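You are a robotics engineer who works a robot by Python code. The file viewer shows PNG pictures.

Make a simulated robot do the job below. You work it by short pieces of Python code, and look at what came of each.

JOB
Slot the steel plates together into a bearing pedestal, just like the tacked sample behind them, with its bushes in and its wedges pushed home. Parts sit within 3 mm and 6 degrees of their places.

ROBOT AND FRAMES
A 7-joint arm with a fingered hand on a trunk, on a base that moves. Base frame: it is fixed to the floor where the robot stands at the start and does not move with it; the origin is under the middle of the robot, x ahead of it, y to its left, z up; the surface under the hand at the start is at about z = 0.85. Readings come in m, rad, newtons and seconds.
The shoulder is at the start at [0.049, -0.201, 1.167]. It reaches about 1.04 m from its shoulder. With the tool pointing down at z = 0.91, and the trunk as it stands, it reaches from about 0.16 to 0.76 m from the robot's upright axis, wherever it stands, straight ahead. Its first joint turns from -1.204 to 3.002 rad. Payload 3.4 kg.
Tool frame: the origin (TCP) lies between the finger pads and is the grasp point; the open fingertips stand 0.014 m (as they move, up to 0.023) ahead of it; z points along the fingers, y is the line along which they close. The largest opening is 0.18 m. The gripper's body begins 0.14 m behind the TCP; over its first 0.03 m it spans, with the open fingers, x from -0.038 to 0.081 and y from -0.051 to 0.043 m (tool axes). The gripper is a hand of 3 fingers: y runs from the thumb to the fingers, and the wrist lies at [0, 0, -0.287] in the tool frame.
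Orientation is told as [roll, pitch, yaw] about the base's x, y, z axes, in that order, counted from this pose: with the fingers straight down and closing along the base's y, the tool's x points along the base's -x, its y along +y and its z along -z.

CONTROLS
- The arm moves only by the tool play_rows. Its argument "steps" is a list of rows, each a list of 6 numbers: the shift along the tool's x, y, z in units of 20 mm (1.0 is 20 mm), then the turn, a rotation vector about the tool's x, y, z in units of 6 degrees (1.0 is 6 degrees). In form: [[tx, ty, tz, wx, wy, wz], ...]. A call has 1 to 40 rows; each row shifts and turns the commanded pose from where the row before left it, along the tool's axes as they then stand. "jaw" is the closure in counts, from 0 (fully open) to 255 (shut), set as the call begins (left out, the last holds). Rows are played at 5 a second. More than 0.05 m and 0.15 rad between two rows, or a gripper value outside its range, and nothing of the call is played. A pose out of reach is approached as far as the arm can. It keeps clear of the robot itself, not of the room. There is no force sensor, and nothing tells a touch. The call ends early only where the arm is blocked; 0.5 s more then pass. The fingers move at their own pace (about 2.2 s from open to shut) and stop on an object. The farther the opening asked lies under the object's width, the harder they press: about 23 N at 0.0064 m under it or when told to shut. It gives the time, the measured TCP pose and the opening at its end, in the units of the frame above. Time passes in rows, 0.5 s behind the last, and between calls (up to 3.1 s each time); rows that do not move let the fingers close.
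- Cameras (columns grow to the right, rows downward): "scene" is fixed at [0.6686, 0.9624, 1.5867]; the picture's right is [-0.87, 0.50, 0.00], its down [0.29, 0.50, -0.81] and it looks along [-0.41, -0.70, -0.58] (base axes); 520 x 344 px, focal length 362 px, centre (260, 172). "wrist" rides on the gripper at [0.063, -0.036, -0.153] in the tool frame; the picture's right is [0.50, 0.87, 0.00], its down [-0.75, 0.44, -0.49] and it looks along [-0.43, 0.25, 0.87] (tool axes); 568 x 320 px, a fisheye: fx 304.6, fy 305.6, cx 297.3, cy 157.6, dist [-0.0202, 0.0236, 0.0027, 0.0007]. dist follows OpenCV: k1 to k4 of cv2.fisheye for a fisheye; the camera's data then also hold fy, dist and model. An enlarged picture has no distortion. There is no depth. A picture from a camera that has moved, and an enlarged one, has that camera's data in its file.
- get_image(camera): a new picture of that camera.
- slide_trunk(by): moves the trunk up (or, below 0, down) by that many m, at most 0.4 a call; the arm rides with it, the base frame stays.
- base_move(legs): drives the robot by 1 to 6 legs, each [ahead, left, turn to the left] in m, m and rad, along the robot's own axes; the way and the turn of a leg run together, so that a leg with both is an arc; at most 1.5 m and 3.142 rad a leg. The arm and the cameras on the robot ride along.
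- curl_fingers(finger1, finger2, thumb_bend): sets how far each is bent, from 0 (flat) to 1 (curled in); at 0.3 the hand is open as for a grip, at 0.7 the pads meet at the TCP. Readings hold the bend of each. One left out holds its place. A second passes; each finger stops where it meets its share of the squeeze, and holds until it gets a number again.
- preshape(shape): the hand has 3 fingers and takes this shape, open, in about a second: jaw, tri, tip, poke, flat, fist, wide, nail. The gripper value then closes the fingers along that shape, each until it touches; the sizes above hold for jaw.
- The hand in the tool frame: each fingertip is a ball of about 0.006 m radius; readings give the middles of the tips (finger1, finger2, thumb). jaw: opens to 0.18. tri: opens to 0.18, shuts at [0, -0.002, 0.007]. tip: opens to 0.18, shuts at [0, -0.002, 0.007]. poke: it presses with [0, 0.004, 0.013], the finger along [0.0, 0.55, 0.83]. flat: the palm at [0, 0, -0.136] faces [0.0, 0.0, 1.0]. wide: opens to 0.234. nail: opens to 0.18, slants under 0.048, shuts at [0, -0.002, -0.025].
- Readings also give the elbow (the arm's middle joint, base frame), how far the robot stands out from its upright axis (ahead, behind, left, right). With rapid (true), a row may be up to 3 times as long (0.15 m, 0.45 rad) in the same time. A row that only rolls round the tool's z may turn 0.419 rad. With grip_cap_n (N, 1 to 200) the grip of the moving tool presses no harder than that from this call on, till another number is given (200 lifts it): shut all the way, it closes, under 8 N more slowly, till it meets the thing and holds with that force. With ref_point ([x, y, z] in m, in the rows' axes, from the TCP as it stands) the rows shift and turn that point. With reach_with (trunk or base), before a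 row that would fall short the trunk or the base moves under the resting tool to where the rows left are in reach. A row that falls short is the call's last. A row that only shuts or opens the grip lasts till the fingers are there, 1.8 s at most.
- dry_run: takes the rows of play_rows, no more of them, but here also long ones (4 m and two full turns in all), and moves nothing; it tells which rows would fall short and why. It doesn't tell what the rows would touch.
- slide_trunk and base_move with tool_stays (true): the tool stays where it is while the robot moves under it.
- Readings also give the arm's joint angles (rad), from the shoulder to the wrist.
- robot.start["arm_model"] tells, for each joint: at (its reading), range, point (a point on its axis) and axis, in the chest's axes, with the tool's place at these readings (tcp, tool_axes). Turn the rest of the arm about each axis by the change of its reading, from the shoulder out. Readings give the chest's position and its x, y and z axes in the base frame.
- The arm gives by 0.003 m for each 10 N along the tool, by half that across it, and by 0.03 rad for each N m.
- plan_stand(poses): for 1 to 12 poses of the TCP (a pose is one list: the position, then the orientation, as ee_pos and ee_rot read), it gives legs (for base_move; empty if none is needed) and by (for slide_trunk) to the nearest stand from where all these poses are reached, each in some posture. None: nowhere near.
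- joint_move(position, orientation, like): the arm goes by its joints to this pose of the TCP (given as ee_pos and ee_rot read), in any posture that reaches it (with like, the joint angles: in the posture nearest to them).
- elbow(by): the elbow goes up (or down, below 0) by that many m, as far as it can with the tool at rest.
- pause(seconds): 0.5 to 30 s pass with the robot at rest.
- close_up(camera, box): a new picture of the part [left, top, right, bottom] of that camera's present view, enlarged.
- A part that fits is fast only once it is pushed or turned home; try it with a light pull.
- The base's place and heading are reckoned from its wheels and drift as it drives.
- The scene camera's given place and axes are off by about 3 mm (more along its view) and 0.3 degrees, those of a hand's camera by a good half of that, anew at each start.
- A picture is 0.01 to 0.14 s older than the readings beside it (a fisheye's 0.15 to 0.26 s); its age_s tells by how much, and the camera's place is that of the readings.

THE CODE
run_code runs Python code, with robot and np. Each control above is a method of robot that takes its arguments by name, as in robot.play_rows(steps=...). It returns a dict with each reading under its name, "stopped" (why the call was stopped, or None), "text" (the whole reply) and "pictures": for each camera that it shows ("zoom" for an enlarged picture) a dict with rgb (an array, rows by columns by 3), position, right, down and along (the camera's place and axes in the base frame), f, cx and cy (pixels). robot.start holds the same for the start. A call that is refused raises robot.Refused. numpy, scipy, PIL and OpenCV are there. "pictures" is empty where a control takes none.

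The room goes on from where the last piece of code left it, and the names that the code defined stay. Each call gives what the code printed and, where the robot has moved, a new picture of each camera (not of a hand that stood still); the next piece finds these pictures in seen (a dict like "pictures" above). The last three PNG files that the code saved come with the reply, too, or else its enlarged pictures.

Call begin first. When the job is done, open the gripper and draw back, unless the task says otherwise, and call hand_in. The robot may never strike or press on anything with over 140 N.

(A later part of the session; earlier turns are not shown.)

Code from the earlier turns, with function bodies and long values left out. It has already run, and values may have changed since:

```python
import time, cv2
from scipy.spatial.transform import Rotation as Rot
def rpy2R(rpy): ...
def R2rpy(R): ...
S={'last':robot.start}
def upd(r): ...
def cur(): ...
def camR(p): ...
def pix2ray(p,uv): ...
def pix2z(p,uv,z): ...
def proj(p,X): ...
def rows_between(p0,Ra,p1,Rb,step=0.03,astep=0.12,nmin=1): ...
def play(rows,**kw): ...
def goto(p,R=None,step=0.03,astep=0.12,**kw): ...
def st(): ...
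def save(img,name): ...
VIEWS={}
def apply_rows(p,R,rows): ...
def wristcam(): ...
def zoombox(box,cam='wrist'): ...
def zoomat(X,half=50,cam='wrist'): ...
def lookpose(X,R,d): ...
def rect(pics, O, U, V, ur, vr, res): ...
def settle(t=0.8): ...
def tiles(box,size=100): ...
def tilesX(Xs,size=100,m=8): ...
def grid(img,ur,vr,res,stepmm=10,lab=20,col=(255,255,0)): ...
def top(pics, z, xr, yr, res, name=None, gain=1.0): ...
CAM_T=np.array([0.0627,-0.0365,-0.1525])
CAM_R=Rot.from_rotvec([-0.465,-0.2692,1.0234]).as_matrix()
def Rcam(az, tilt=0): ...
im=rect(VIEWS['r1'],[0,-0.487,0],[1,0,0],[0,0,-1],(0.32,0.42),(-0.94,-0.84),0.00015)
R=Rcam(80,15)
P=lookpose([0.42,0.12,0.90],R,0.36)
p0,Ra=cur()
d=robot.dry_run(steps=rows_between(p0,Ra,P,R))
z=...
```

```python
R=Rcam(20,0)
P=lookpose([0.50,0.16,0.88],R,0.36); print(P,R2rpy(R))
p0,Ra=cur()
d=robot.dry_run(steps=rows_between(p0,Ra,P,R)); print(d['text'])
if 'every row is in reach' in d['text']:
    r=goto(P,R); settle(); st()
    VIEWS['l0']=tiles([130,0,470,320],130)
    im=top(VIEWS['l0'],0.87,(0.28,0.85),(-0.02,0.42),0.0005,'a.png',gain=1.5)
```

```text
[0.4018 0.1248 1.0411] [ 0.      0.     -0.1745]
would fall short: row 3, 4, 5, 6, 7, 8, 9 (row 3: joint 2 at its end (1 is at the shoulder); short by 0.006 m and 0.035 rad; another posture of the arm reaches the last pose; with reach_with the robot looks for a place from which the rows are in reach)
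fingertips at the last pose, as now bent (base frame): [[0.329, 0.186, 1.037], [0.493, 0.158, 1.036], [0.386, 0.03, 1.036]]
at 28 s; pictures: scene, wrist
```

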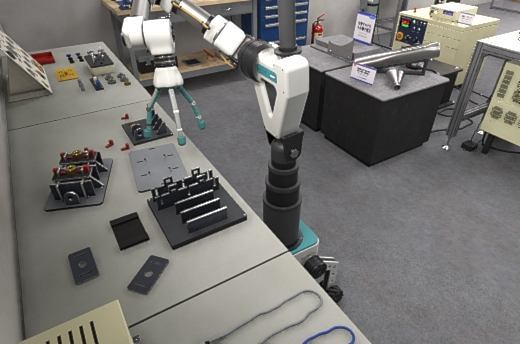

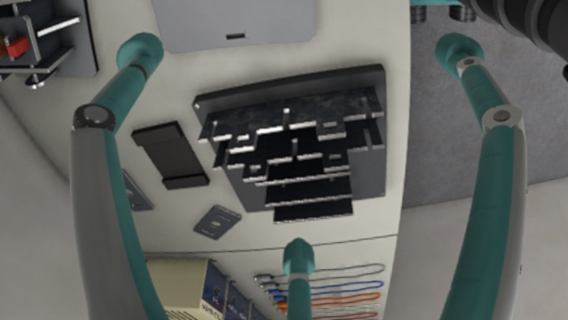

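```python
r=goto([0.40,-0.10,1.05],[0,0,0]); st()
TAB={}
for shape in ['jaw','tip','nail','tri']:
    r=upd(robot.preshape(shape=shape)); TAB[shape]=[]
    for j in [0,100,150,180,200,220,235,245,255]:
        r=play([[0]*6]*2,jaw=j); r=settle(0.6)
        TAB[shape].append((j,r['grip_width'],r['fingertips'],r['bend']))
        if shape!='tri' or j in(200,255): print(shape,j,r['grip_width'],r['fingertips'],r['bend'])
r=upd(robot.preshape(shape='jaw')); r=play([[0]*6]*2,jaw=225); settle(1.5); st()
z=zoomat(cur()[0]+[0,0,0.06],45,'scene'); save(z['rgb'],'a.png')
z=zoomat(cur()[0],70); save(z['rgb'],'b.png')
```

```text
pos [0.4011, -0.0999, 1.0517] rot [0.005, 0.005, 0.002] w 0.1801 t 30.0 q [-0.464, 2.522, 0.81, 2.032, -0.864, 1.25, 2.545]
jaw 0 0.1801 [[0.084, 0.0483, 0.0068], [-0.0826, 0.0487, 0.0068], [-0.0001, -0.0954, 0.0074]] [0.3, 0.3, 0.3]
jaw 100 0.1104 [[0.0524, 0.0311, 0.0077], [-0.0519, 0.0307, 0.008], [-0.0003, -0.0614, 0.0081]] [0.46, 0.46, 0.45]
jaw 150 0.0735 [[0.038, 0.0209, 0.0072], [-0.0376, 0.0208, 0.0072], [-0.0002, -0.0431, 0.008]] [0.54, 0.54, 0.54]
jaw 180 0.052 [[0.028, 0.0159, 0.0074], [-0.028, 0.0168, 0.0074], [0.0004, -0.0328, 0.0078]] [0.58, 0.58, 0.58]
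jaw 200 0.0399 [[0.0218, 0.0128, 0.0072], [-0.0219, 0.0127, 0.0066], [0.0008, -0.0263, 0.0069]] [0.62, 0.61, 0.61]
jaw 220 0.0243 [[0.0161, 0.0087, 0.007], [-0.0163, 0.0086, 0.0068], [0.0003, -0.0181, 0.0069]] [0.65, 0.65, 0.65]
jaw 235 0.0134 [[0.0121, 0.0071, 0.0074], [-0.0116, 0.0071, 0.0076], [-0.0005, -0.0126, 0.0069]] [0.67, 0.67, 0.67]
jaw 245 0.0062 [[0.0087, 0.0045, 0.0074], [-0.0086, 0.0042, 0.0074], [0.0003, -0.0098, 0.0063]] [0.69, 0.69, 0.68]
jaw 255 0.0 [[0.0036, 0.0036, 0.0081], [-0.0038, 0.0033, 0.0063], [0.0002, -0.0015, 0.0046]] [0.7, 0.7, 0.72]
tip 0 0.1789 [[0.0837, 0.0484, 0.0068], [-0.0828, 0.0483, 0.0065], [-0.0002, -0.0958, 0.0071]] [0.3, 0.3, 0.3]
tip 100 0.1102 [[0.0536, 0.0297, 0.0077], [-0.0522, 0.0312, 0.0066], [0.0, -0.0606, 0.008]] [0.46, 0.46, 0.45]
tip 150 0.0737 [[0.0376, 0.0218, 0.007], [-0.038, 0.022, 0.0074], [0.0002, -0.0427, 0.0068]] [0.54, 0.54, 0.54]
tip 180 0.0524 [[0.0279, 0.0162, 0.0068], [-0.0279, 0.0158, 0.0074], [-0.0002, -0.0326, 0.0074]] [0.58, 0.58, 0.58]
tip 200 0.0369 [[0.0218, 0.0143, 0.0072], [-0.0226, 0.0124, 0.0068], [-0.0004, -0.0256, 0.0084]] [0.62, 0.61, 0.62]
tip 220 0.0245 [[0.0159, 0.0088, 0.0069], [-0.0156, 0.0085, 0.0067], [-0.0003, -0.019, 0.007]] [0.65, 0.65, 0.64]
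tip 235 0.0142 [[0.0118, 0.0069, 0.0069], [-0.0121, 0.0064, 0.0077], [-0.0002, -0.0125, 0.0069]] [0.67, 0.67, 0.67]
tip 245 0.0069 [[0.0077, 0.0046, 0.0063], [-0.0079, 0.0053, 0.0075], [-0.0001, -0.0092, 0.0073]] [0.69, 0.69, 0.68]
tip 255 0.0001 [[0.0029, 0.0028, 0.0079], [-0.0045, 0.003, 0.0072], [-0.0002, -0.0025, 0.005]] [0.71, 0.71, 0.72]
nail 0 0.179 [[0.0835, 0.048, 0.0077], [-0.0828, 0.0482, 0.007], [0.0001, -0.0962, 0.0068]] [0.3, 0.3, 0.31]
nail 100 0.1092 [[0.0532, 0.0308, 0.0069], [-0.0516, 0.0306, 0.0076], [-0.0001, -0.0607, 0.0076]] [0.46, 0.46, 0.46]
nail 150 0.072 [[0.0367, 0.0209, 0.0069], [-0.0377, 0.0206, 0.0071], [-0.0007, -0.0428, 0.0085]] [0.54, 0.54, 0.54]
nail 180 0.0533 [[0.0288, 0.0156, -0.0182], [-0.0284, 0.0159, -0.0176], [0.0001, -0.0332, -0.018]] [0.61, 0.61, 0.48]
nail 200 0.0388 [[0.022, 0.0127, -0.0245], [-0.0212, 0.0133, -0.0244], [0.0007, -0.0256, -0.0244]] [0.67, 0.66, 0.48]
nail 220 0.024 [[0.0159, 0.0087, -0.0247], [-0.0159, 0.0092, -0.0242], [0.0002, -0.019, -0.0257]] [0.7, 0.7, 0.48]
nail 235 0.0142 [[0.0122, 0.007, -0.0249], [-0.0115, 0.0069, -0.025], [0.0003, -0.0126, -0.0243]] [0.72, 0.72, 0.48]
nail 245 0.0072 [[0.0091, 0.0048, -0.025], [-0.0088, 0.0049, -0.0255], [0.0004, -0.01, -0.0249]] [0.73, 0.73, 0.48]
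nail 255 0.0001 [[0.0045, 0.0023, -0.0254], [-0.0043, 0.0034, -0.0266], [-0.0005, -0.0025, -0.027]] [0.75, 0.75, 0.5]
tri 200 0.0379 [[0.022, 0.0129, 0.0082], [-0.0222, 0.0134, 0.0088], [-0.0007, -0.0259, 0.0076]] [0.62, 0.62, 0.61]
tri 255 0.0002 [[0.0043, 0.0041, 0.0072], [-0.0029, 0.0044, 0.0072], [-0.001, -0.0017, 0.0066]] [0.7, 0.7, 0.71]
pos [0.401, -0.0999, 1.0517] rot [0.005, 0.005, 0.003] w 0.0204 t 102.9 q [-0.464, 2.522, 0.81, 2.032, -0.866, 1.25, 2.543]
at 103 s; pictures: scene, wrist, a.png, b.png
```

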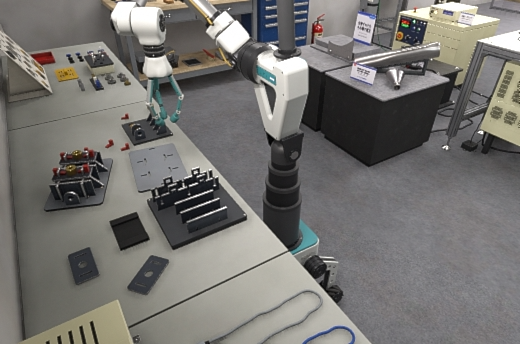

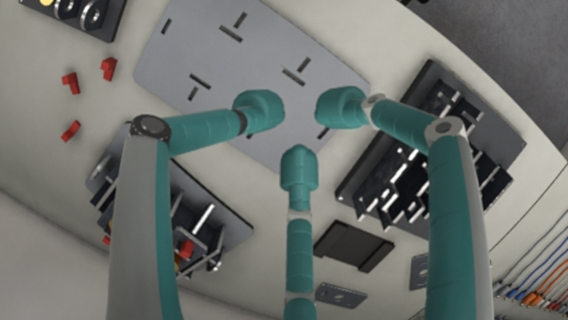

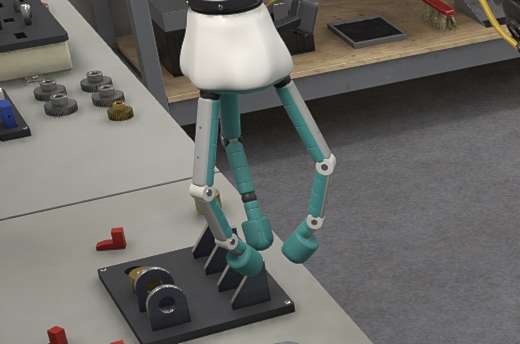

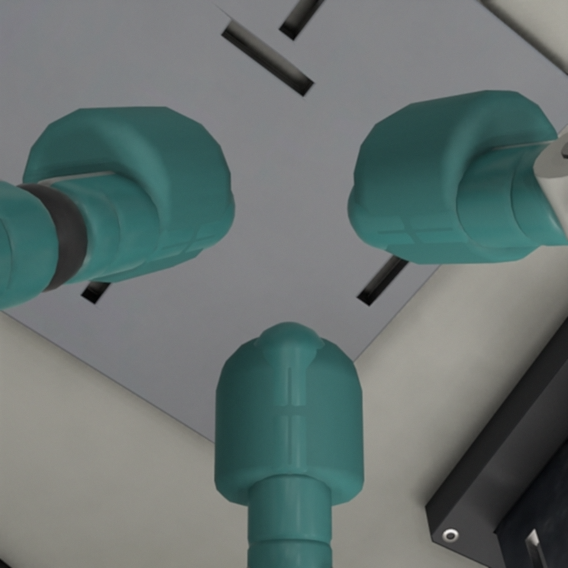

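```python
from scipy.optimize import least_squares
from scipy.ndimage import map_coordinates, gaussian_filter1d
def T_(R,t):
    T=np.eye(4);T[:3,:3]=R;T[:3,3]=t;return T
def Tinv(T): return T_(T[:3,:3].T,-T[:3,:3].T@T[:3,3])
def ap(T,P): return np.asarray(P)@T[:3,:3].T+T[:3,3]
def Rz(a): return Rot.from_euler('z',a).as_matrix()
def rectloop(cx,cy,w,h): return np.array([[cx-w/2,cy-h/2],[cx+w/2,cy-h/2],[cx+w/2,cy+h/2],[cx-w/2,cy+h/2]],float)
def chloop(w,h,c): 
    a,b=w/2,h/2
    return np.array([[-a+c,-b],[a-c,-b],[a,-b+c],[a,b-c],[a-c,b],[-a+c,b],[-a,b-c],[-a,-b+c]],float)
def circloop(cx,cy,r,n=48): 
    t=np.arange(n)*2*np.pi/n; return np.c_[cx+r*np.cos(t),cy+r*np.sin(t)]
class Prism:
    # loops in mm in the (a,b) plane, from c0 to c1. vert=True: local x=a, z=b, y=c ; else x=a,y=b,z=c
    def __init__(s,loops,c0,c1,vert=False,name=''):
        s.loops=[np.array(l,float) for l in loops]; s.c0,s.c1,s.vert,s.name=c0,c1,vert,name
        lo=s.loops[0].min(0)-1; hi=s.loops[0].max(0)+1; s.lo=lo; s.k=10.
        m=np.zeros((int((hi[1]-lo[1])*s.k)+1,int((hi[0]-lo[0])*s.k)+1),np.uint8)
        for i,l in enumerate(s.loops): cv2.fillPoly(m,[np.round((l-lo)*s.k*16).astype(np.int32)],1 if i==0 else 0,shift=4)
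        s.mask=cv2.erode(m,np.ones((5,5),np.uint8))
    def loc(s,abc):
        abc=np.asarray(abc,float); return (abc[...,[0,2,1]] if s.vert else abc)/1000
    def abc(s,xyz):
        xyz=np.asarray(xyz)*1000; return xyz[...,[0,2,1]] if s.vert else xyz
    def samples(s,sp=1.5,faces=(0,1),sides=True,end=0.6):
        P=[];D=[];I=[]
        for li,l in enumerate(s.loops):
            n=len(l)
            for i in range(n):
                a,b=l[i],l[(i+1)%n]; L=np.linalg.norm(b-a); d=(b-a)/L
                ts=[L/2] if L<2*end+sp else np.linspace(end,L-end,int((L-2*end)/sp)+1)
                for f in faces:
                    for t in ts: P.append([*(a+d*t),(s.c0,s.c1)[f]]);D.append([*d,0]);I.append((li,i,f))
                dp=a-l[i-1]; dp/=np.linalg.norm(dp)
                if sides and dp@d<0.93:
                    for t in np.linspace(s.c0+end,s.c1-end,max(2,int((s.c1-s.c0)/sp))): P.append([*a,t]);D.append([0,0,1]);I.append((li,i,2))
        return s.loc(P),s.loc(D)*1000,np.array(I)
    def blocks(s,T,X,O):
        Ti=Tinv(T); A=s.abc(ap(Ti,X)); B=s.abc(ap(Ti,O)); d=B-A
        lo=np.array([s.lo[0],s.lo[1],s.c0+0.12]); hi=np.array([s.lo[0]+s.mask.shape[1]/s.k,s.lo[1]+s.mask.shape[0]/s.k,s.c1-0.12])
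        d=np.where(np.abs(d)<1e-9,1e-9,d)
        t1=(lo-A)/d; t2=(hi-A)/d
        ta=np.maximum(np.minimum(t1,t2).max(1),0); tb=np.minimum(np.maximum(t1,t2).min(1),1)
        ok=tb>ta; out=np.zeros(len(A),bool)
        if ok.any():
            tt=ta[ok,None]+(tb-ta)[ok,None]*np.linspace(0,1,40)**1.5
            Q=A[ok,None,:2]+tt[...,None]*d[ok,None,:2]
            ij=np.round((Q-s.lo)*s.k).astype(int)
            ij[...,0]=ij[...,0].clip(0,s.mask.shape[1]-1); ij[...,1]=ij[...,1].clip(0,s.mask.shape[0]-1)
            out[ok]=s.mask[ij[...,1],ij[...,0]].any(1)
        return out
def prep(p):
    if 'g' not in p:
        rgb=p['rgb'].astype(np.float32)
        p['g']=cv2.GaussianBlur(rgb,(0,0),0.7)
        b=cv2.GaussianBlur(rgb,(0,0),1.5)
        teal=((b[...,1]+b[...,2])/2>b[...,0]*1.35+4)&(b[...,1]>b[...,2]*0.9)
        teal=cv2.morphologyEx(teal.astype(np.uint8),cv2.MORPH_OPEN,np.ones((5,5),np.uint8))
        p['teal']=cv2.dilate(teal,np.ones((11,11),np.uint8))
    return p
def measure(pics,X,D,rng_mm,ming=2.0,near=0.5):
    # returns for each point: pic index, image normal, measured image point, strength, mm per px
    N=len(X); best=np.full(N,-1e9); idx=np.full(N,-1)
    for k,p in enumerate(pics):
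        q=proj(p,X); h,w=p['rgb'].shape[:2]
        dep=(X-p['position'])@np.array(p['along'])
        m=np.minimum(np.minimum(q[:,0],w-1-q[:,0]),np.minimum(q[:,1],h-1-q[:,1]))
        s=np.where((m>6)&(dep>0.03),np.minimum(m,100)*3+p['f'],-1e9); kk=s>best; best[kk]=s[kk]; idx[kk]=k
    Nn=np.zeros((N,2));Q=np.zeros((N,2));G=np.zeros(N);SC=np.ones(N)
    for k,p in enumerate(pics):
        ii=np.where(idx==k)[0]
        if not len(ii): continue
        prep(p); q=proj(p,X[ii]); t=proj(p,X[ii]+D[ii]*1e-4)-q; t/=np.linalg.norm(t,axis=1,keepdims=True)+1e-12; n=np.c_[-t[:,1],t[:,0]]
        scl=((X[ii]-p['position'])@np.array(p['along']))/p['f']*1000
        R=max(3,int(np.ceil(rng_mm/np.median(scl)))); ss=np.arange(-R-2,R+2.01,0.5)
        pts=q[:,None,None,:]+ss[None,:,None,None]*n[:,None,None,:]+np.array([-3,-1.5,0,1.5,3])[None,None,:,None]*t[:,None,None,:]
        prof=np.stack([map_coordinates(p['g'][...,c],[pts[...,1],pts[...,0]],order=1,mode='nearest').mean(2) for c in range(3)],-1)
        g=np.sqrt((np.gradient(prof,0.5,axis=1)**2).mean(-1))
        pk=np.zeros_like(g,bool); pk[:,4:-4]=(g[:,4:-4]>=g[:,3:-5])&(g[:,4:-4]>g[:,5:-3])
        score=np.where(pk,np.sqrt(g)*(1-near*np.abs(ss)/(R+1)),0); j=score.argmax(1).clip(1,len(ss)-2); a=np.arange(len(ii))
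        g0,g1,g2=g[a,j-1],g[a,j],g[a,j+1]; off=ss[j]+0.5*0.5*(g0-g2)/np.minimum(g0-2*g1+g2,-1e-6)
        qq=q+off[:,None]*n; h,w=p['teal'].shape
        bad=p['teal'][qq[:,1].round().astype(int).clip(0,h-1),qq[:,0].round().astype(int).clip(0,w-1)]>0
        bad|=p['teal'][q[:,1].round().astype(int).clip(0,h-1),q[:,0].round().astype(int).clip(0,w-1)]>0
        Nn[ii]=n;Q[ii]=qq;G[ii]=np.where((score[a,j]>0)&(g1>ming)&~bad,g1,0);SC[ii]=scl
    # to plane constraints: residual(mm) = Pn.(X-O)*1000
    Pn=np.zeros((N,3));O=np.zeros((N,3))
    for k,p in enumerate(pics):
        ii=np.where((idx==k)&(G>0))[0]
        if not len(ii): continue
        t=np.c_[Nn[ii,1],-Nn[ii,0]]
        r0=pix2ray(p,Q[ii]); r1=pix2ray(p,Q[ii]+t*5); pn=np.cross(r0,r1); Pn[ii]=pn/np.linalg.norm(pn,axis=1,keepdims=True); O[ii]=p['position']
    return G>0,Pn,O,G
def dT(x,c): # small motion about world point c; x = mm, mrad
    R=Rot.from_rotvec(np.array(x[3:])/1000).as_matrix(); return T_(R,c-R@c+np.array(x[:3])/1000)
def fit(pics,M,T,rngs=(3,1.5,0.7,0.4),prior=(5,5,5,50,50,50),occ=(),sel=None,sp=1.5,faces=(0,1),sides=True,ming=2.0,verbose=True,T0=None,occfun=None,sig=0.1):
    if isinstance(pics,dict): pics=[pics]
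    P,D,I=M.samples(sp,faces,sides)
    if sel is not None: k=sel(M.abc(P),I); P,D,I=P[k],D[k],I[k]
    if T0 is None: T0=T.copy()
    c=ap(T0,P).mean(0); pr=np.array(prior,float)
    E=T@Tinv(T0); x=np.r_[(ap(E,c)-c)*1000,Rot.from_matrix(E[:3,:3]).as_rotvec()*1000]
    groups={}
    for p in pics: groups.setdefault(tuple(np.round(p['position'],3)),[]).append(p)
    for rng in rngs:
        T=dT(x,c)@T0; X=ap(T,P); Dw=D@T[:3,:3].T; PP=[];NN=[];OO=[];II=[];nv=0
        for g in groups.values():
            O=np.array(g[0]['position']); vis=~M.blocks(T,X,O)
            for Mo,To in occ: vis&=~Mo.blocks(To,X,O)
            if occfun: vis&=~occfun(X,O)
            nv+=vis.sum()
            ok,Pn,Oo,G=measure(g,X[vis],Dw[vis],rng,ming)
            PP.append(P[vis][ok]);NN.append(Pn[ok]);OO.append(Oo[ok]);II.append(I[vis][ok])
        PP,NN,OO,II=map(np.concatenate,(PP,NN,OO,II)); X0=ap(T0,PP)
        s=max(sig,rng/5); w=np.ones(len(PP))
        for it in range(12):
            X=ap(dT(x,c),X0); res=((X-OO)*NN).sum(1)*1000
            J=np.c_[NN,np.cross(X-c,NN)]
            w=1/(1+(res/s)**2)**(1 if it<4 else 2)
            W=w/(s*3)**2
            H=J.T@(J*W[:,None])+np.diag(1/pr**2); x=x-np.linalg.solve(H,J.T@(W*res)+x/pr**2)
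    T=dT(x,c)@T0; res=((ap(T,PP)-OO)*NN).sum(1)*1000; inl=np.abs(res)<0.2
    info=dict(res=res,I=II,P=PP,N=NN,O=OO,x=x,sd=np.sqrt(np.diag(np.linalg.inv(H))),n=int(inl.sum()),nv=int(nv),rms=float(np.sqrt(np.mean(res[inl]**2))) if inl.any() else 9)
    if verbose: print(M.name,'inl',info['n'],'/',len(res),'/',nv,'rms %.3f'%info['rms'],'dx',np.round(x,2),'sd',np.round(info['sd'],2))
    return T,info
def showT(T,n=''): print(n,'t',np.round(T[:3,3]*1000,2),'rpy deg',np.round(Rot.from_matrix(T[:3,:3]).as_euler('xyz',degrees=True),2))
def mkbase(sw=5.6,lw=30.6,lg=20.6,vg=53.7,ul=118,W=260,H=170):
    L=[chloop(W,H,8)]
    for su in(-1,1):
        for sv in(-1,1): L+= [rectloop(su*45,sv*35,lw,sw),rectloop(su*45,sv*vg,sw,lg)]
        L.append(rectloop(su*ul,0,sw,lg))
    return Prism(L,-8,0,name='base')
BASE=mkbase()
Tb=T_(Rz(np.radians(90-6.9)),[0.4455,-0.1445,0.858])
Tb,inf=fit(VIEWS['b0'],BASE,Tb,faces=(1,),sides=False); showT(Tb)
def edgeres(M,T,inf):
    # per edge, offset of measured edge in the face plane, along the left normal of the edge (mm)
    out={}
    for key in sorted(set(map(tuple,inf['I']))):
        if key[2]==2: continue
        k=(inf['I']==key).all(1); l=M.loops[key[0]]; a,b=l[key[1]],l[(key[1]+1)%len(l)]; d=(b-a)/np.linalg.norm(b-a)
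        n=M.loc([d[1],-d[0],0])*1000; nw=T[:3,:3]@n
        o=-inf['res'][k]/(inf['N'][k]@nw); out[key]=(np.median(o),k.sum(),(a+b)/2,np.array([d[1],-d[0]]))
    return out
for k,v in edgeres(BASE,Tb,inf).items(): print(tuple(map(int,k)),'%.2f'%v[0],v[1],v[2],v[3])
```

```text
base inl 882 / 932 / 932 rms 0.047 dx [ 1.26  0.46 -2.37 -1.45 -1.18 -0.48] sd [0.03 0.02 0.06 0.46 0.58 0.25]
 t [ 446.76 -144.04  855.63] rpy deg [-0.08  0.07 83.07]
(0, 0, 1) 0.02 162 [  0. -85.] [ 0. -1.]
(0, 1, 1) -0.07 7 [126. -81.] [ 0.7071 -0.7071]
(0, 2, 1) 0.01 102 [130.   0.] [ 1. -0.]
(0, 3, 1) 0.01 7 [126.  81.] [0.7071 0.7071]
(0, 4, 1) -0.01 162 [ 0. 85.] [0. 1.]
(0, 5, 1) 0.03 7 [-126.   81.] [-0.7071  0.7071]
(0, 6, 1) -0.03 102 [-130.    0.] [-1. -0.]
(0, 7, 1) 0.01 7 [-126.  -81.] [-0.7071 -0.7071]
(1, 0, 1) -0.09 20 [-45.  -37.8] [ 0. -1.]
(1, 1, 1) -0.06 3 [-29.7 -35. ] [ 1. -0.]
(1, 2, 1) 0.02 20 [-45.  -32.2] [0. 1.]
(1, 3, 1) -0.04 3 [-60.3 -35. ] [-1. -0.]
(2, 0, 1) 0.14 3 [-45. -64.] [ 0. -1.]
(2, 1, 1) -0.11 13 [-42.2 -53.7] [ 1. -0.]
(2, 2, 1) -0.30 3 [-45.  -43.4] [0. 1.]
(2, 3, 1) 0.00 13 [-47.8 -53.7] [-1. -0.]
(3, 0, 1) -0.03 20 [-45.   32.2] [ 0. -1.]
(3, 1, 1) -0.03 3 [-29.7  35. ] [ 1. -0.]
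(3, 2, 1) 0.43 20 [-45.   37.8] [0. 1.]
(3, 3, 1) -0.01 3 [-60.3  35. ] [-1. -0.]
(4, 0, 1) -0.34 3 [-45.   43.4] [ 0. -1.]
(4, 1, 1) -0.03 13 [-42.2  53.7] [ 1. -0.]
(4, 2, 1) 0.28 3 [-45.  64.] [0. 1.]
(4, 3, 1) 0.01 13 [-47.8  53.7] [-1. -0.]
(5, 0, 1) -0.09 3 [-118.   -10.3] [ 0. -1.]
(5, 1, 1) -0.05 13 [-115.2    0. ] [ 1. -0.]
(5, 2, 1) 0.02 3 [-118.    10.3] [0. 1.]
(5, 3, 1) 0.03 13 [-120.8    0. ] [-1. -0.]
(6, 0, 1) -0.12 20 [ 45.  -37.8] [ 0. -1.]
(6, 1, 1) -0.14 3 [ 60.3 -35. ] [ 1. -0.]
(6, 2, 1) 0.04 20 [ 45.  -32.2] [0. 1.]
(6, 3, 1) 0.03 3 [ 29.7 -35. ] [-1. -0.]
(7, 0, 1) 0.09 3 [ 45. -64.] [ 0. -1.]
(7, 1, 1) -0.14 13 [ 47.8 -53.7] [ 1. -0.]
(7, 2, 1) -0.32 3 [ 45.  -43.4] [0. 1.]
(7, 3, 1) 0.03 13 [ 42.2 -53.7] [-1. -0.]
(8, 0, 1) -0.03 20 [45.  32.2] [ 0. -1.]
(8, 1, 1) -0.00 3 [60.3 35. ] [ 1. -0.]
(8, 2, 1) 0.51 20 [45.  37.8] [0. 1.]
(8, 3, 1) -0.03 3 [29.7 35. ] [-1. -0.]
(9, 0, 1) -0.37 3 [45.  43.4] [ 0. -1.]
(9, 1, 1) 0.00 13 [47.8 53.7] [ 1. -0.]
(9, 2, 1) 0.28 3 [45. 64.] [0. 1.]
(9, 3, 1) -0.08 13 [42.2 53.7] [-1. -0.]
(10, 0, 1) -0.18 3 [118.  -10.3] [ 0. -1.]
(10, 1, 1) -0.13 13 [120.8   0. ] [ 1. -0.]
(10, 2, 1) -0.01 3 [118.   10.3] [0. 1.]
(10, 3, 1) -0.00 13 [115.2   0. ] [-1. -0.]
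at 103 s; pictures: none, as the robot has not moved
```

```python
BASE=mkbase(sw=5.5,lw=30.5,lg=20.5,vg=54.0)
def yawR(deg): return rpy2R([0,0,np.radians(deg)])
S['yaw']=0.
def rows_yaw(p1,yaw1,Rextra=None,step=0.03,astep=0.14):
    # path with explicit unwrapped yaw (deg) ; Rextra = full target R (optional)
    p0,Ra=cur(); y0=np.degrees(R2rpy(Ra)[2]); y0+=360*np.round((S['yaw']-y0)/360)
    Rb=yawR(yaw1) if Rextra is None else Rextra
    k=int(np.ceil(abs(yaw1-y0)/120)) or 1
    rows=[];pa=p0;Rk=Ra
    for i in range(1,k+1):
        pb=p0+(np.array(p1)-p0)*i/k; Rn=Rb if i==k else yawR(y0+(yaw1-y0)*i/k)
        rows+=rows_between(pa,Rk,pb,Rn,step,astep); pa,Rk=pb,Rn
    return rows
def check(rows,quiet=False):
    # merge to at most 40 rows is not needed if short; else test the first 40
    d=robot.dry_run(steps=rows[:40]); ok='every row is in reach' in d['text']
    if not ok and not quiet: print('DRY:',d['text'])
    return ok
def gy(p,yaw,R=None,step=0.03,astep=0.14,**kw):
    rows=rows_yaw(p,yaw,R,step,astep)
    if not check(rows): raise RuntimeError('not in reach')
    r=play(rows,**kw); S['yaw']=yaw
    if r['stopped']: raise RuntimeError('stopped')
    return r
play([[0]*6],jaw=0)
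CAL=[]
def calview():
    r=settle(1.0)
    pics=tilesX(ap(Tb,BASE.loc(np.c_[BASE.loops[0],np.zeros(8)])),150)
    T,inf=fit(pics,BASE,Tb,faces=(1,),sides=False,rngs=(6,3,1.5,0.7,0.4)); showT(T)
    CAL.append(dict(T=T,cam=T_(camR(pics[0]),pics[0]['position']),ee=T_(cur()[1],cur()[0]),r={k:v for k,v in r.items() if k!='pictures'}))
    return pics
for yaw in [0,45,90,135,180]:
    gy(lookpose(Tb[:3,3],yawR(yaw),0.33),yaw); pics=calview(); st()
```

```text
base inl 892 / 932 / 932 rms 0.070 dx [ 0.45  1.38 -0.4   3.05 -0.58  1.57] sd [0.03 0.03 0.06 0.5  0.61 0.27]
 t [ 447.21 -142.66  855.24] rpy deg [-0.09 -0.1  83.16]
pos [0.3698, -0.1928, 0.9888] rot [0.002, -0.003, 0.003] w 0.1797 t 108.1 q [-0.41, 2.26, 0.634, 2.218, -1.08, 1.234, 2.515]
base inl 669 / 915 / 932 rms 0.087 dx [-0.17  0.61 -1.28  7.81 -1.64 -2.19] sd [0.03 0.04 0.08 0.55 0.95 0.31]
 t [ 446.6  -143.44  854.35] rpy deg [-0.12 -0.38 82.95]
pos [0.4223, -0.2286, 0.9905] rot [0.0, -0.003, 0.779] w 0.1797 t 110.9 q [-0.539, 2.183, 0.719, 2.051, -1.145, 1.346, 1.613]
base inl 867 / 904 / 932 rms 0.077 dx [ 0.18 -0.48  0.31  6.52 -0.85 -1.58] sd [0.03 0.03 0.07 0.6  0.68 0.29]
 t [ 446.94 -144.53  855.94] rpy deg [-0.08 -0.3  82.98]
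pos [0.4911, -0.2202, 0.9915] rot [0.002, 0.002, 1.573] w 0.1797 t 114.3 q [-0.698, 2.278, 0.834, 1.833, -1.136, 1.374, 0.742]
base inl 893 / 932 / 932 rms 0.075 dx [ 1.1  -1.48 -0.92  4.06  0.53 -1.21] sd [0.03 0.03 0.06 0.63 0.52 0.33]
 t [ 447.87 -145.53  854.72] rpy deg [-0.02 -0.15 83.  ]
pos [0.5328, -0.167, 0.9906] rot [0.001, -0.001, 2.353] w 0.1797 t 117.0 q [-0.841, 2.417, 0.972, 1.689, -1.127, 1.391, 0.002]
base inl 779 / 932 / 932 rms 0.054 dx [ 1.27 -1.06 -0.71  1.21  6.63  2.2 ] sd [0.03 0.03 0.07 0.55 0.68 0.29]
 t [ 448.03 -145.1   854.93] rpy deg [ 0.31  0.05 83.2 ]
pos [0.5238, -0.0995, 0.989] rot [-0.001, 0.0, -3.141] w 0.1797 t 119.7 q [-0.918, 2.525, 1.094, 1.691, -1.143, 1.4, -0.644]
at 120 s; pictures: scene, wrist, 229_zoom.png, 230_zoom.png, 231_zoom.png
```

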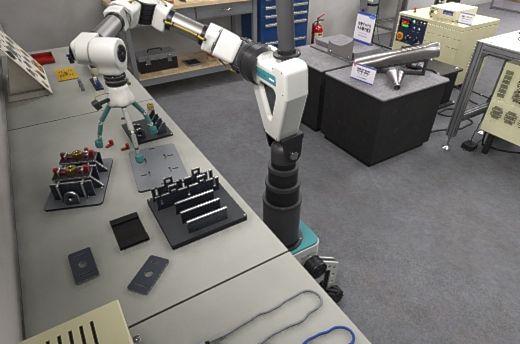

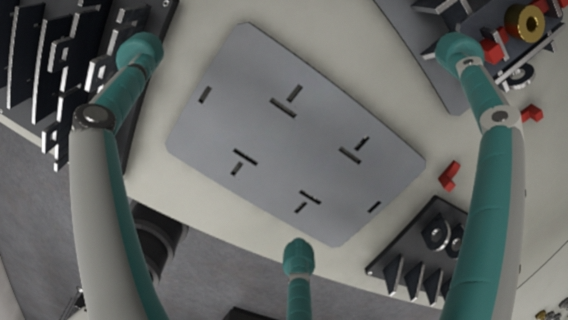

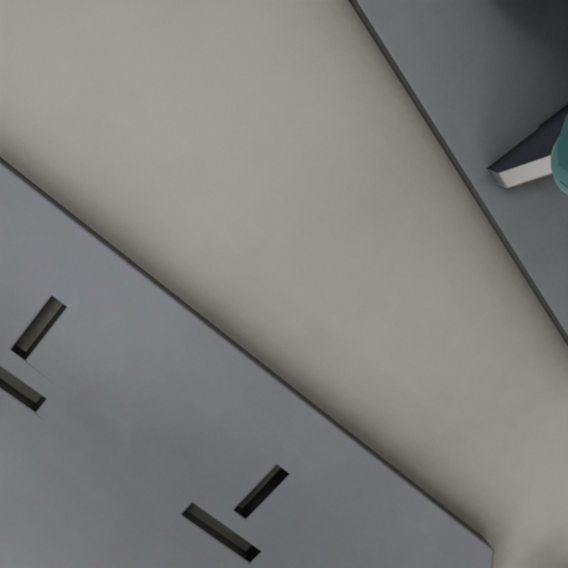

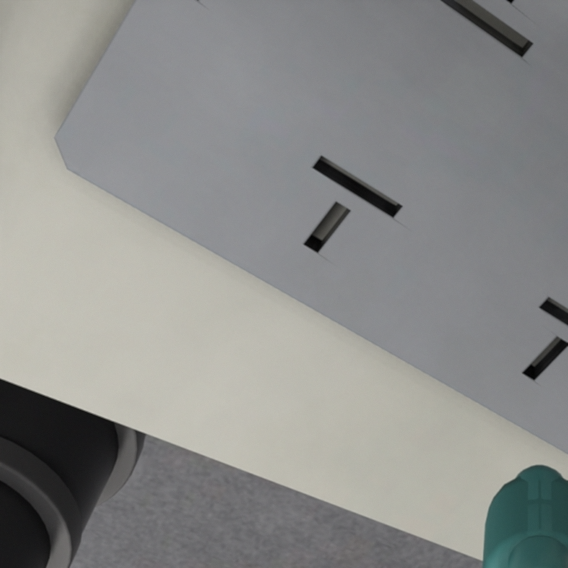

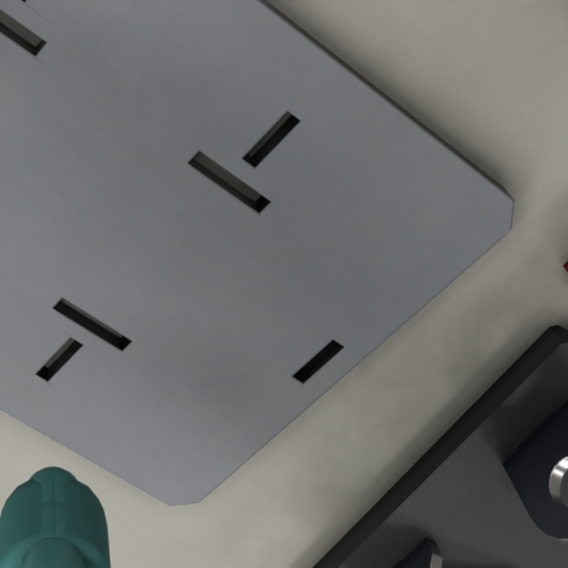

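```python
def blank(): save(np.zeros((8,8,3),np.uint8),'blank.png')
for yaw in [225,270]:
    gy(lookpose(Tb[:3,3],yawR(yaw),0.34),yaw); pics=calview(); st()
for yaw,R in [(180,Rcam(210,-20)),(90,Rcam(120,20)),(90,Rcam(120,-25)),(0,Rcam(30,-20))]:
    try:
        gy(lookpose(Tb[:3,3],R,0.34),yaw,R); pics=calview(); st()
    except RuntimeError as e: print(e)
def handeye(CAL):
    X0=T_(CAM_R,CAM_T)
    def res(x):
        X=X0@dT(x[:6],np.zeros(3)); B=dT(x[6:],Tb[:3,3])@Tb; out=[]
        for c in CAL:
            Tcb=Tinv(c['cam'])@c['T']
            for Tw in (c['ee'],c['cam']@Tinv(X0)):
                E=Tinv(Tw)@B@Tinv(Tcb)@Tinv(X)
                out+=list(E[:3,3]*1000/0.6)+list(Rot.from_matrix(E[:3,:3]).as_rotvec()*1000/3)
        return np.r_[out,x[:3]/2,x[3:6]/3.5]
    s=least_squares(res,np.zeros(12)); 
    return X0@dT(s.x[:6],np.zeros(3)),dT(s.x[6:],Tb[:3,3])@Tb,s
XH,TbW,s=handeye(CAL); print(s.x, np.sqrt(np.diag(np.linalg.inv(s.jac.T@s.jac)))); showT(XH);showT(TbW)
print(np.round(s.fun[:-6].reshape(-1,12)*np.tile([.6,.6,.6,3,3,3],2),1))
blank()
```

```text
base inl 771 / 919 / 932 rms 0.080 dx [ 0.95 -0.4  -0.29 -1.74  2.49  0.5 ] sd [0.03 0.03 0.07 0.46 0.88 0.31]
 t [ 447.71 -144.45  855.34] rpy deg [ 0.05  0.19 83.1 ]
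pos [0.4726, -0.053, 1.0023] rot [0.004, 0.003, -2.357] w 0.1797 t 122.5 q [-0.948, 2.569, 1.218, 1.808, -1.162, 1.431, -1.229]
base inl 769 / 904 / 932 rms 0.077 dx [ 1.2  -0.76 -1.53 -2.73  2.4   0.5 ] sd [0.02 0.03 0.07 0.62 0.8  0.28]
 t [ 447.96 -144.8   854.1 ] rpy deg [ 0.04  0.25 83.1 ]
pos [0.4011, -0.0628, 0.9974] rot [0.004, 0.0, -1.565] w 0.1797 t 125.3 q [-0.937, 2.496, 1.267, 2.03, -1.178, 1.424, -1.855]
base inl 702 / 910 / 932 rms 0.084 dx [ 0.98 -0.81 -0.81  1.71 12.06  1.16] sd [0.03 0.04 0.07 0.85 1.39 0.28]
 t [ 447.74 -144.85  854.82] rpy deg [ 0.62  0.06 83.14]
pos [0.4805, -0.1257, 1.0216] rot [-0.181, 0.296, 3.115] w 0.1797 t 129.3 q [-0.763, 2.204, 1.114, 2.096, -1.335, 1.201, -0.483]
base inl 928 / 932 / 932 rms 0.057 dx [-0.48 -0.1  -0.63  1.07  0.81 -1.41] sd [0.04 0.05 0.07 0.37 0.41 0.29]
 t [ 446.28 -144.14  855.  ] rpy deg [-0.02  0.02 82.99]
pos [0.5138, -0.2626, 0.9601] rot [0.183, -0.299, 1.541] w 0.1797 t 133.3 q [-0.878, 2.142, 0.815, 1.567, -0.906, 1.403, 0.346]
base inl 670 / 901 / 932 rms 0.085 dx [-0.77 -2.63 -0.4  10.48 -0.63 -0.1 ] sd [0.03 0.04 0.06 0.88 1.2  0.31]
 t [ 445.99 -146.67  855.24] rpy deg [-0.04 -0.53 83.07]
pos [0.4613, -0.1663, 1.0256] rot [-0.234, 0.376, 1.525] w 0.1797 t 136.0 q [-0.705, 2.567, 1.059, 2.019, -1.349, 1.58, 1.248]
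base inl 699 / 906 / 932 rms 0.088 dx [-1.8  -1.53  0.04  8.22  3.56  0.63] sd [0.03 0.04 0.06 0.87 1.33 0.27]
 t [ 444.96 -145.58  855.67] rpy deg [ 0.18 -0.37 83.11]
pos [0.4106, -0.165, 1.021] rot [-0.179, 0.304, -0.028] w 0.1797 t 140.0 q [-0.833, 2.475, 1.023, 1.796, -0.97, 1.686, 2.506]
[-1.3843  3.2162 -3.7615  2.8126  2.1339 -0.1789  0.5233 -0.3451  3.6814  2.2274  1.3764  0.8435] [0.3218 0.295  0.5238 0.6469 1.0319 1.8326 0.1589 0.1579 0.5765 0.624  0.6344 2.0117]
 t [  61.18  -37.22 -157.36] rpy deg [-29.26   0.07  59.95]
 t [ 447.28 -144.39  859.31] rpy deg [ 0.02 -0.04 83.12]
[[-0.3  0.2  1.  -2.8 -1.6 -0.1  0.7 -0.9  0.4  1.  -1.4  1.9]
 [-0.7 -0.3 -1.  -0.9  2.5 -2.8  0.2 -0.5 -0.9  2.   2.7 -1.8]
 [ 0.5 -1.1  0.3 -2.5 -1.3  0.6  0.1 -0.2  1.1 -2.1  1.  -1.2]
 [ 0.7 -0.2  0.5 -3.5 -2.7  0.1 -0.5 -0.2  0.1 -1.8 -2.6 -0.8]
 [-0.2  1.1 -0.5  0.7  0.4 -1.3 -0.4  0.1 -0.2  1.1  1.9  2.6]
 [-1.4  1.   1.1  1.7 -0.7 -0.9  0.2  0.6  0.3  2.1  0.3  0.9]
 [-1.  -0.4 -0.3 -0.1  1.   1.1  0.7 -0.2 -0.9 -0.9  1.6  0.9]
 [-0.2 -0.4 -2.3  1.2  5.2 -0.2  0.2 -0.6 -0.5  0.8  7.3 -0.2]
 [ 1.1  0.1  1.5 -2.  -4.  -0.4 -0.1  0.1  0.5 -1.1 -4.1 -1. ]
 [-0.5  0.4  0.3 -2.3  3.8 -0.7 -1.  -2.  -0.2 -1.   4.5 -2.2]
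 [ 1.6  1.2 -1.   4.8 -4.8  1.2  0.2  2.1  0.2  5.9 -5.3  3.2]]
at 140 s; pictures: scene, wrist, blank.png
```

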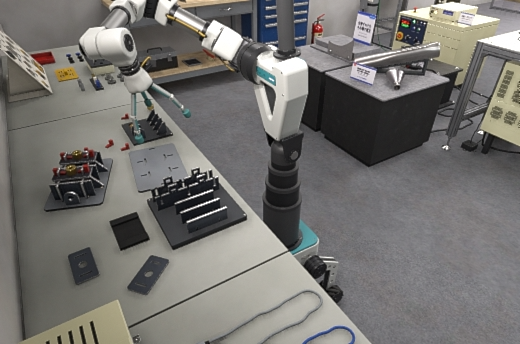

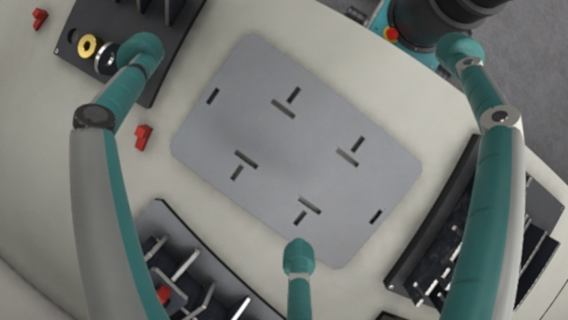

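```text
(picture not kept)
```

```python
T,inf=fit(pics,BASE,Tb,faces=(1,),sides=False,rngs=(6,3,1.5,0.7,0.4))
print(ap(Tinv(T),pics[0]['position']))
print([(tuple(map(int,k[:2])),round(float(v[0]),2)) for k,v in edgeres(BASE,T,inf).items()])
def overlay(p,items,name=None,scale=1,gain=1.0,hidden=False,occ=()):
    im=p['rgb']
    if gain!=1: im=(255*(im/255.)**(1/gain)).astype(np.uint8)
    im=cv2.resize(np.ascontiguousarray(im),None,fx=scale,fy=scale,interpolation=cv2.INTER_CUBIC)
    cols=[(255,255,0),(255,0,255),(0,255,255),(0,255,0),(255,128,0)]
    for k,(M,T) in enumerate(items):
        P,D,I=M.samples(1.0,end=0.2); X=ap(T,P)
        if not hidden:
            v=np.ones(len(X),bool)
            for Mo,To in list(items)+list(occ): v&=~Mo.blocks(To,X,np.array(p['position']))
            X=X[v]
        if len(X)==0: continue
        for q in (proj(p,X)+0.5)*scale-0.5:
            if 0<=q[0]<im.shape[1]-1 and 0<=q[1]<im.shape[0]-1: im[int(round(q[1])),int(round(q[0]))]=cols[k%5]
    if name: save(im,name)
    return im
z=zoomat(ap(T,[-0.045,0.045,0]),28); overlay(z,[(BASE,T)],'a.png',gain=1.3)
z=zoomat(ap(T,[-0.12,0.08,0]),28); overlay(z,[(BASE,T)],'b.png',gain=1.3)
```

```text
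base inl 699 / 906 / 932 rms 0.088 dx [-1.8  -1.53  0.04  8.22  3.56  0.63] sd [0.03 0.04 0.06 0.87 1.33 0.27]
[-0.0321  0.0455  0.3353]
[((0, 0), -0.3), ((0, 1), -0.02), ((0, 2), 0.06), ((0, 3), 0.0), ((0, 4), -0.03), ((0, 5), 0.05), ((0, 6), 0.03), ((0, 7), -0.1), ((1, 0), 0.14), ((1, 1), 0.27), ((1, 2), 0.14), ((1, 3), -0.11), ((2, 0), 0.21), ((2, 1), 0.24), ((2, 2), -0.04), ((2, 3), -0.05), ((3, 0), -0.07), ((3, 1), 0.03), ((3, 2), 0.27), ((3, 3), 0.07), ((4, 0), -0.1), ((4, 1), 0.05), ((4, 2), 0.11), ((4, 3), 0.09), ((5, 0), 0.16), ((5, 1), -0.18), ((5, 2), -0.09), ((5, 3), 0.25), ((6, 0), -0.08), ((6, 1), 0.24), ((6, 2), 0.6), ((6, 3), -0.19), ((7, 0), -0.08), ((7, 1), 0.31), ((7, 2), 0.09), ((7, 3), -0.19), ((8, 0), -0.18), ((8, 1), 0.1), ((8, 2), 0.52), ((8, 3), -0.07), ((9, 0), -0.16), ((9, 1), 0.18), ((9, 2), 0.07), ((9, 3), -0.08), ((10, 0), -0.35), ((10, 1), -0.07), ((10, 2), 0.27), ((10, 3), 0.03)]
at 140 s; pictures: a.png, b.png
```

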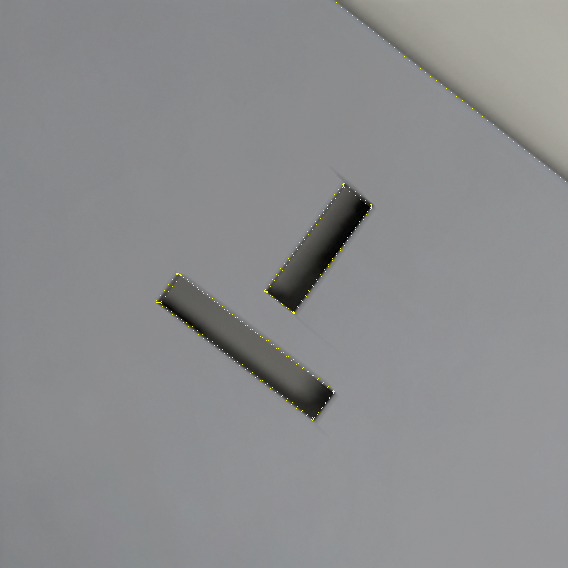

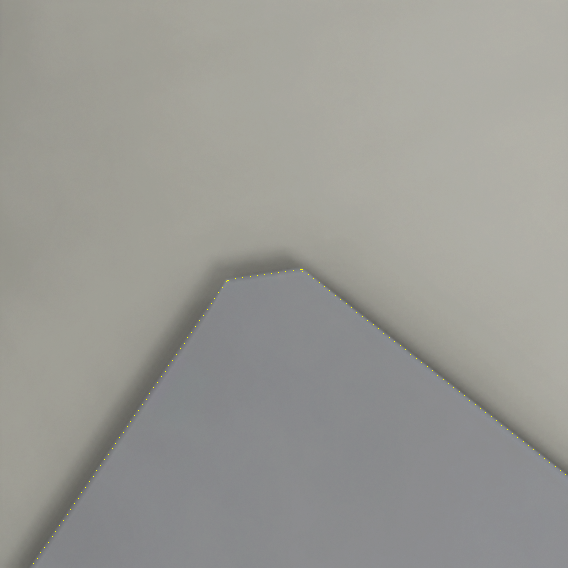

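```python
gy([0.45,-0.144,0.98],0,jaw=60)
gy([0.44,-0.16,0.895],0); settle(); st()
X=ap(Tb,[-0.045,0.045,0]); print(proj(wristcam(),X))
X=ap(Tb,[0.045,-0.045,0]); print(proj(wristcam(),X))
X=ap(Tb,[-0.045,-0.045,0]); print(proj(wristcam(),X))
z1=zoomat(X,45); z2=zoomat(X,90)
for z in (z1,z2):
    print(z['f'],z['cx'],z['cy'])
    T,inf=fit(z,BASE,Tb,faces=(1,),sides=False,rngs=(4,2,1,0.5),prior=(5,5,0.01,0.01,0.01,0.01),sel=lambda P,I:(I[:,0]==1)|(I[:,0]==2),sp=0.5); 
    print([(tuple(map(int,k[:2])),round(float(v[0]),2)) for k,v in edgeres(BASE,T,inf).items()])
save(cv2.resize(z1['rgb'],None,fx=1.6,fy=1.6,interpolation=cv2.INTER_CUBIC),'a.png')
```

```text
pos [0.4391, -0.1589, 0.8939] rot [-0.001, -0.002, -0.002] w 0.1378 t 143.3 q [-0.908, 2.332, 0.911, 2.035, -1.321, 1.211, 2.625]
[[298.0172  38.5288]]
[[320.7105 203.6837]]
[[222.595  142.9674]]
1756.0 737.2 374.8
base inl 232 / 232 / 232 rms 0.035 dx [-0.47  1.41  0.    0.   -0.   -0.  ] sd [0.03 0.04 0.01 0.01 0.01 0.01]
[((1, 0), 0.03), ((1, 1), 0.02), ((1, 2), 0.02), ((1, 3), 0.03), ((2, 0), -0.01), ((2, 1), 0.06), ((2, 2), 0.04), ((2, 3), 0.06)]
830.4 523.3 333.0
base inl 231 / 232 / 232 rms 0.039 dx [-0.54  1.24 -0.    0.    0.   -0.  ] sd [0.03 0.04 0.01 0.01 0.01 0.01]
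[((1, 0), 0.01), ((1, 1), -0.02), ((1, 2), 0.01), ((1, 3), -0.04), ((2, 0), -0.11), ((2, 1), 0.03), ((2, 2), 0.05), ((2, 3), 0.07)]
at 143 s; pictures: scene, wrist, a.png
```

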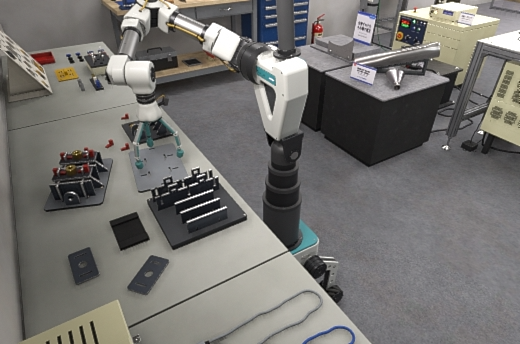

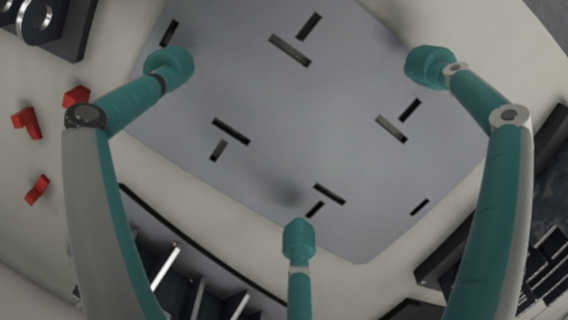

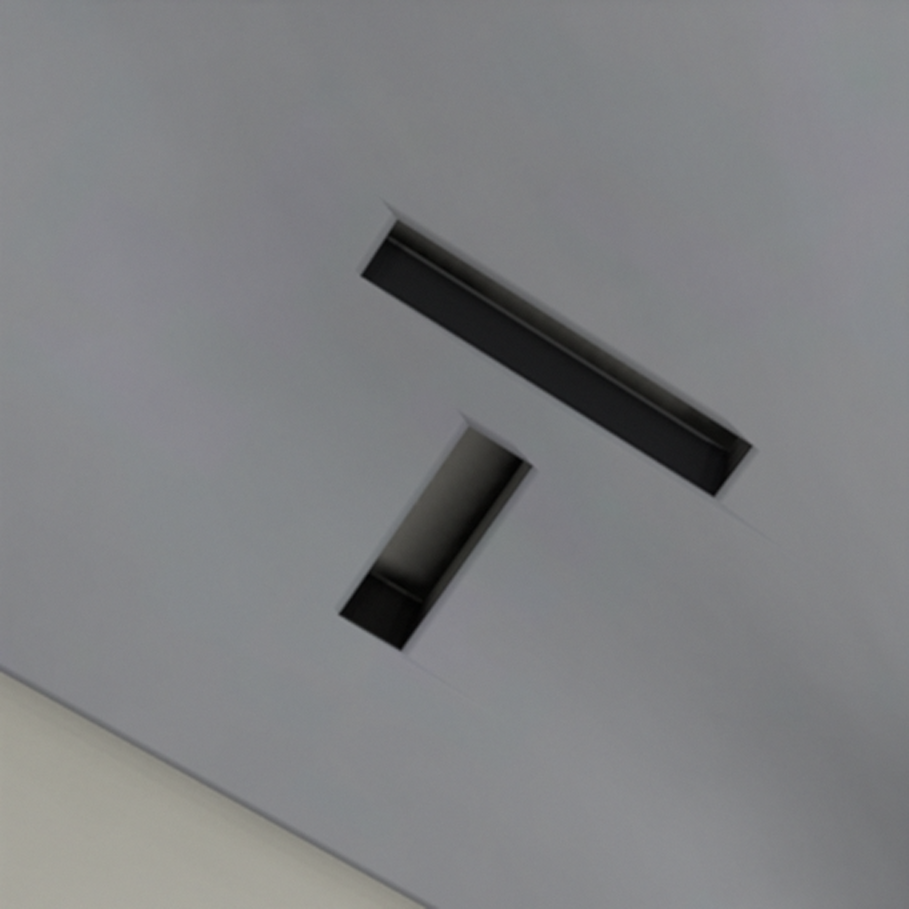

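```python
def zoombox(box,cam='wrist'):
    r=robot.close_up(camera=cam,box=[float(b) for b in box]); z=dict(r['pictures']['zoom'])
    z['cx']-=0.5; z['cy']-=0.5; z['ee']=cur()
    return z
for v in VIEWS.values():
    for z in v: z['cx']-=0.5; z['cy']-=0.5
pics=[zoomat(ap(Tb,[su*0.045,sv*0.045,0]),45) for su in(-1,1) for sv in (-1,1)]+[zoomat(ap(Tb,[su*0.118,0,0]),45) for su in(-1,1)]
T,inf=fit(pics,BASE,Tb,faces=(1,),sides=False,rngs=(4,2,1,0.5),sel=lambda P,I:I[:,0]>0,sp=0.7); showT(T)
print([(tuple(map(int,k[:2])),round(float(v[0]),2)) for k,v in edgeres(BASE,T,inf).items()])
print(ap(Tinv(T),pics[0]['position']))
def rectT(pics,T,ur,vr,res,c=0,vert=False):
    if vert: return rect(pics,ap(T,[0,c,0]),T[:3,0],-T[:3,2],ur,(-vr[1],-vr[0]),res)
    return rect(pics,ap(T,[0,0,c]),T[:3,0],-T[:3,1],ur,(-vr[1],-vr[0]),res)
ims=[]
for su,sv in [(-1,-1),(-1,1)]:
    ur=(su*0.045-0.02,su*0.045+0.02); vr=(sv*0.048-0.02,sv*0.048+0.02)
    im=rectT(pics,T,ur,vr,0.00008).astype(float).mean(2); m=np.median(im)
    im=np.clip((im-m)*7+150,0,255).astype(np.uint8)
    ims.append(grid(np.stack([im]*3,-1),ur,(-vr[1],-vr[0]),0.00008,1,5,(255,0,0))[:500,:500])
save(np.hstack(ims),'a.png')
```

```text
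base inl 777 / 779 / 812 rms 0.040 dx [-0.34  1.44 -0.15  1.46 -0.54  0.36] sd [0.03 0.02 0.05 0.6  0.95 0.31]
 t [ 446.42 -142.6   855.48] rpy deg [-0.1  -0.01 83.09]
[((1, 0), 0.01), ((1, 1), 0.07), ((1, 2), 0.04), ((1, 3), 0.01), ((2, 0), 0.01), ((2, 1), 0.09), ((2, 2), 0.05), ((2, 3), 0.02), ((3, 0), 0.07), ((3, 1), 0.07), ((3, 2), 0.05), ((3, 3), 0.05), ((4, 0), 0.05), ((4, 1), 0.07), ((4, 2), 0.03), ((4, 3), 0.03), ((5, 0), 0.01), ((5, 1), 0.01), ((5, 2), 0.01), ((5, 3), 0.06), ((6, 0), 0.01), ((6, 1), 0.05), ((6, 2), 0.04), ((6, 3), 0.01), ((7, 0), -0.01), ((7, 1), 0.02), ((7, 2), 0.02), ((7, 3), 0.0), ((8, 0), 0.06), ((8, 1), -0.02), ((8, 2), 0.02), ((8, 3), 0.06), ((9, 0), 0.03), ((9, 1), 0.0), ((9, 2), 0.01), ((9, 3), 0.02), ((10, 0), 0.0), ((10, 1), 0.0), ((10, 2), -0.01), ((10, 3), -0.01)]
[-0.0606  0.0633  0.1915]
at 143 s; pictures: a.png
```

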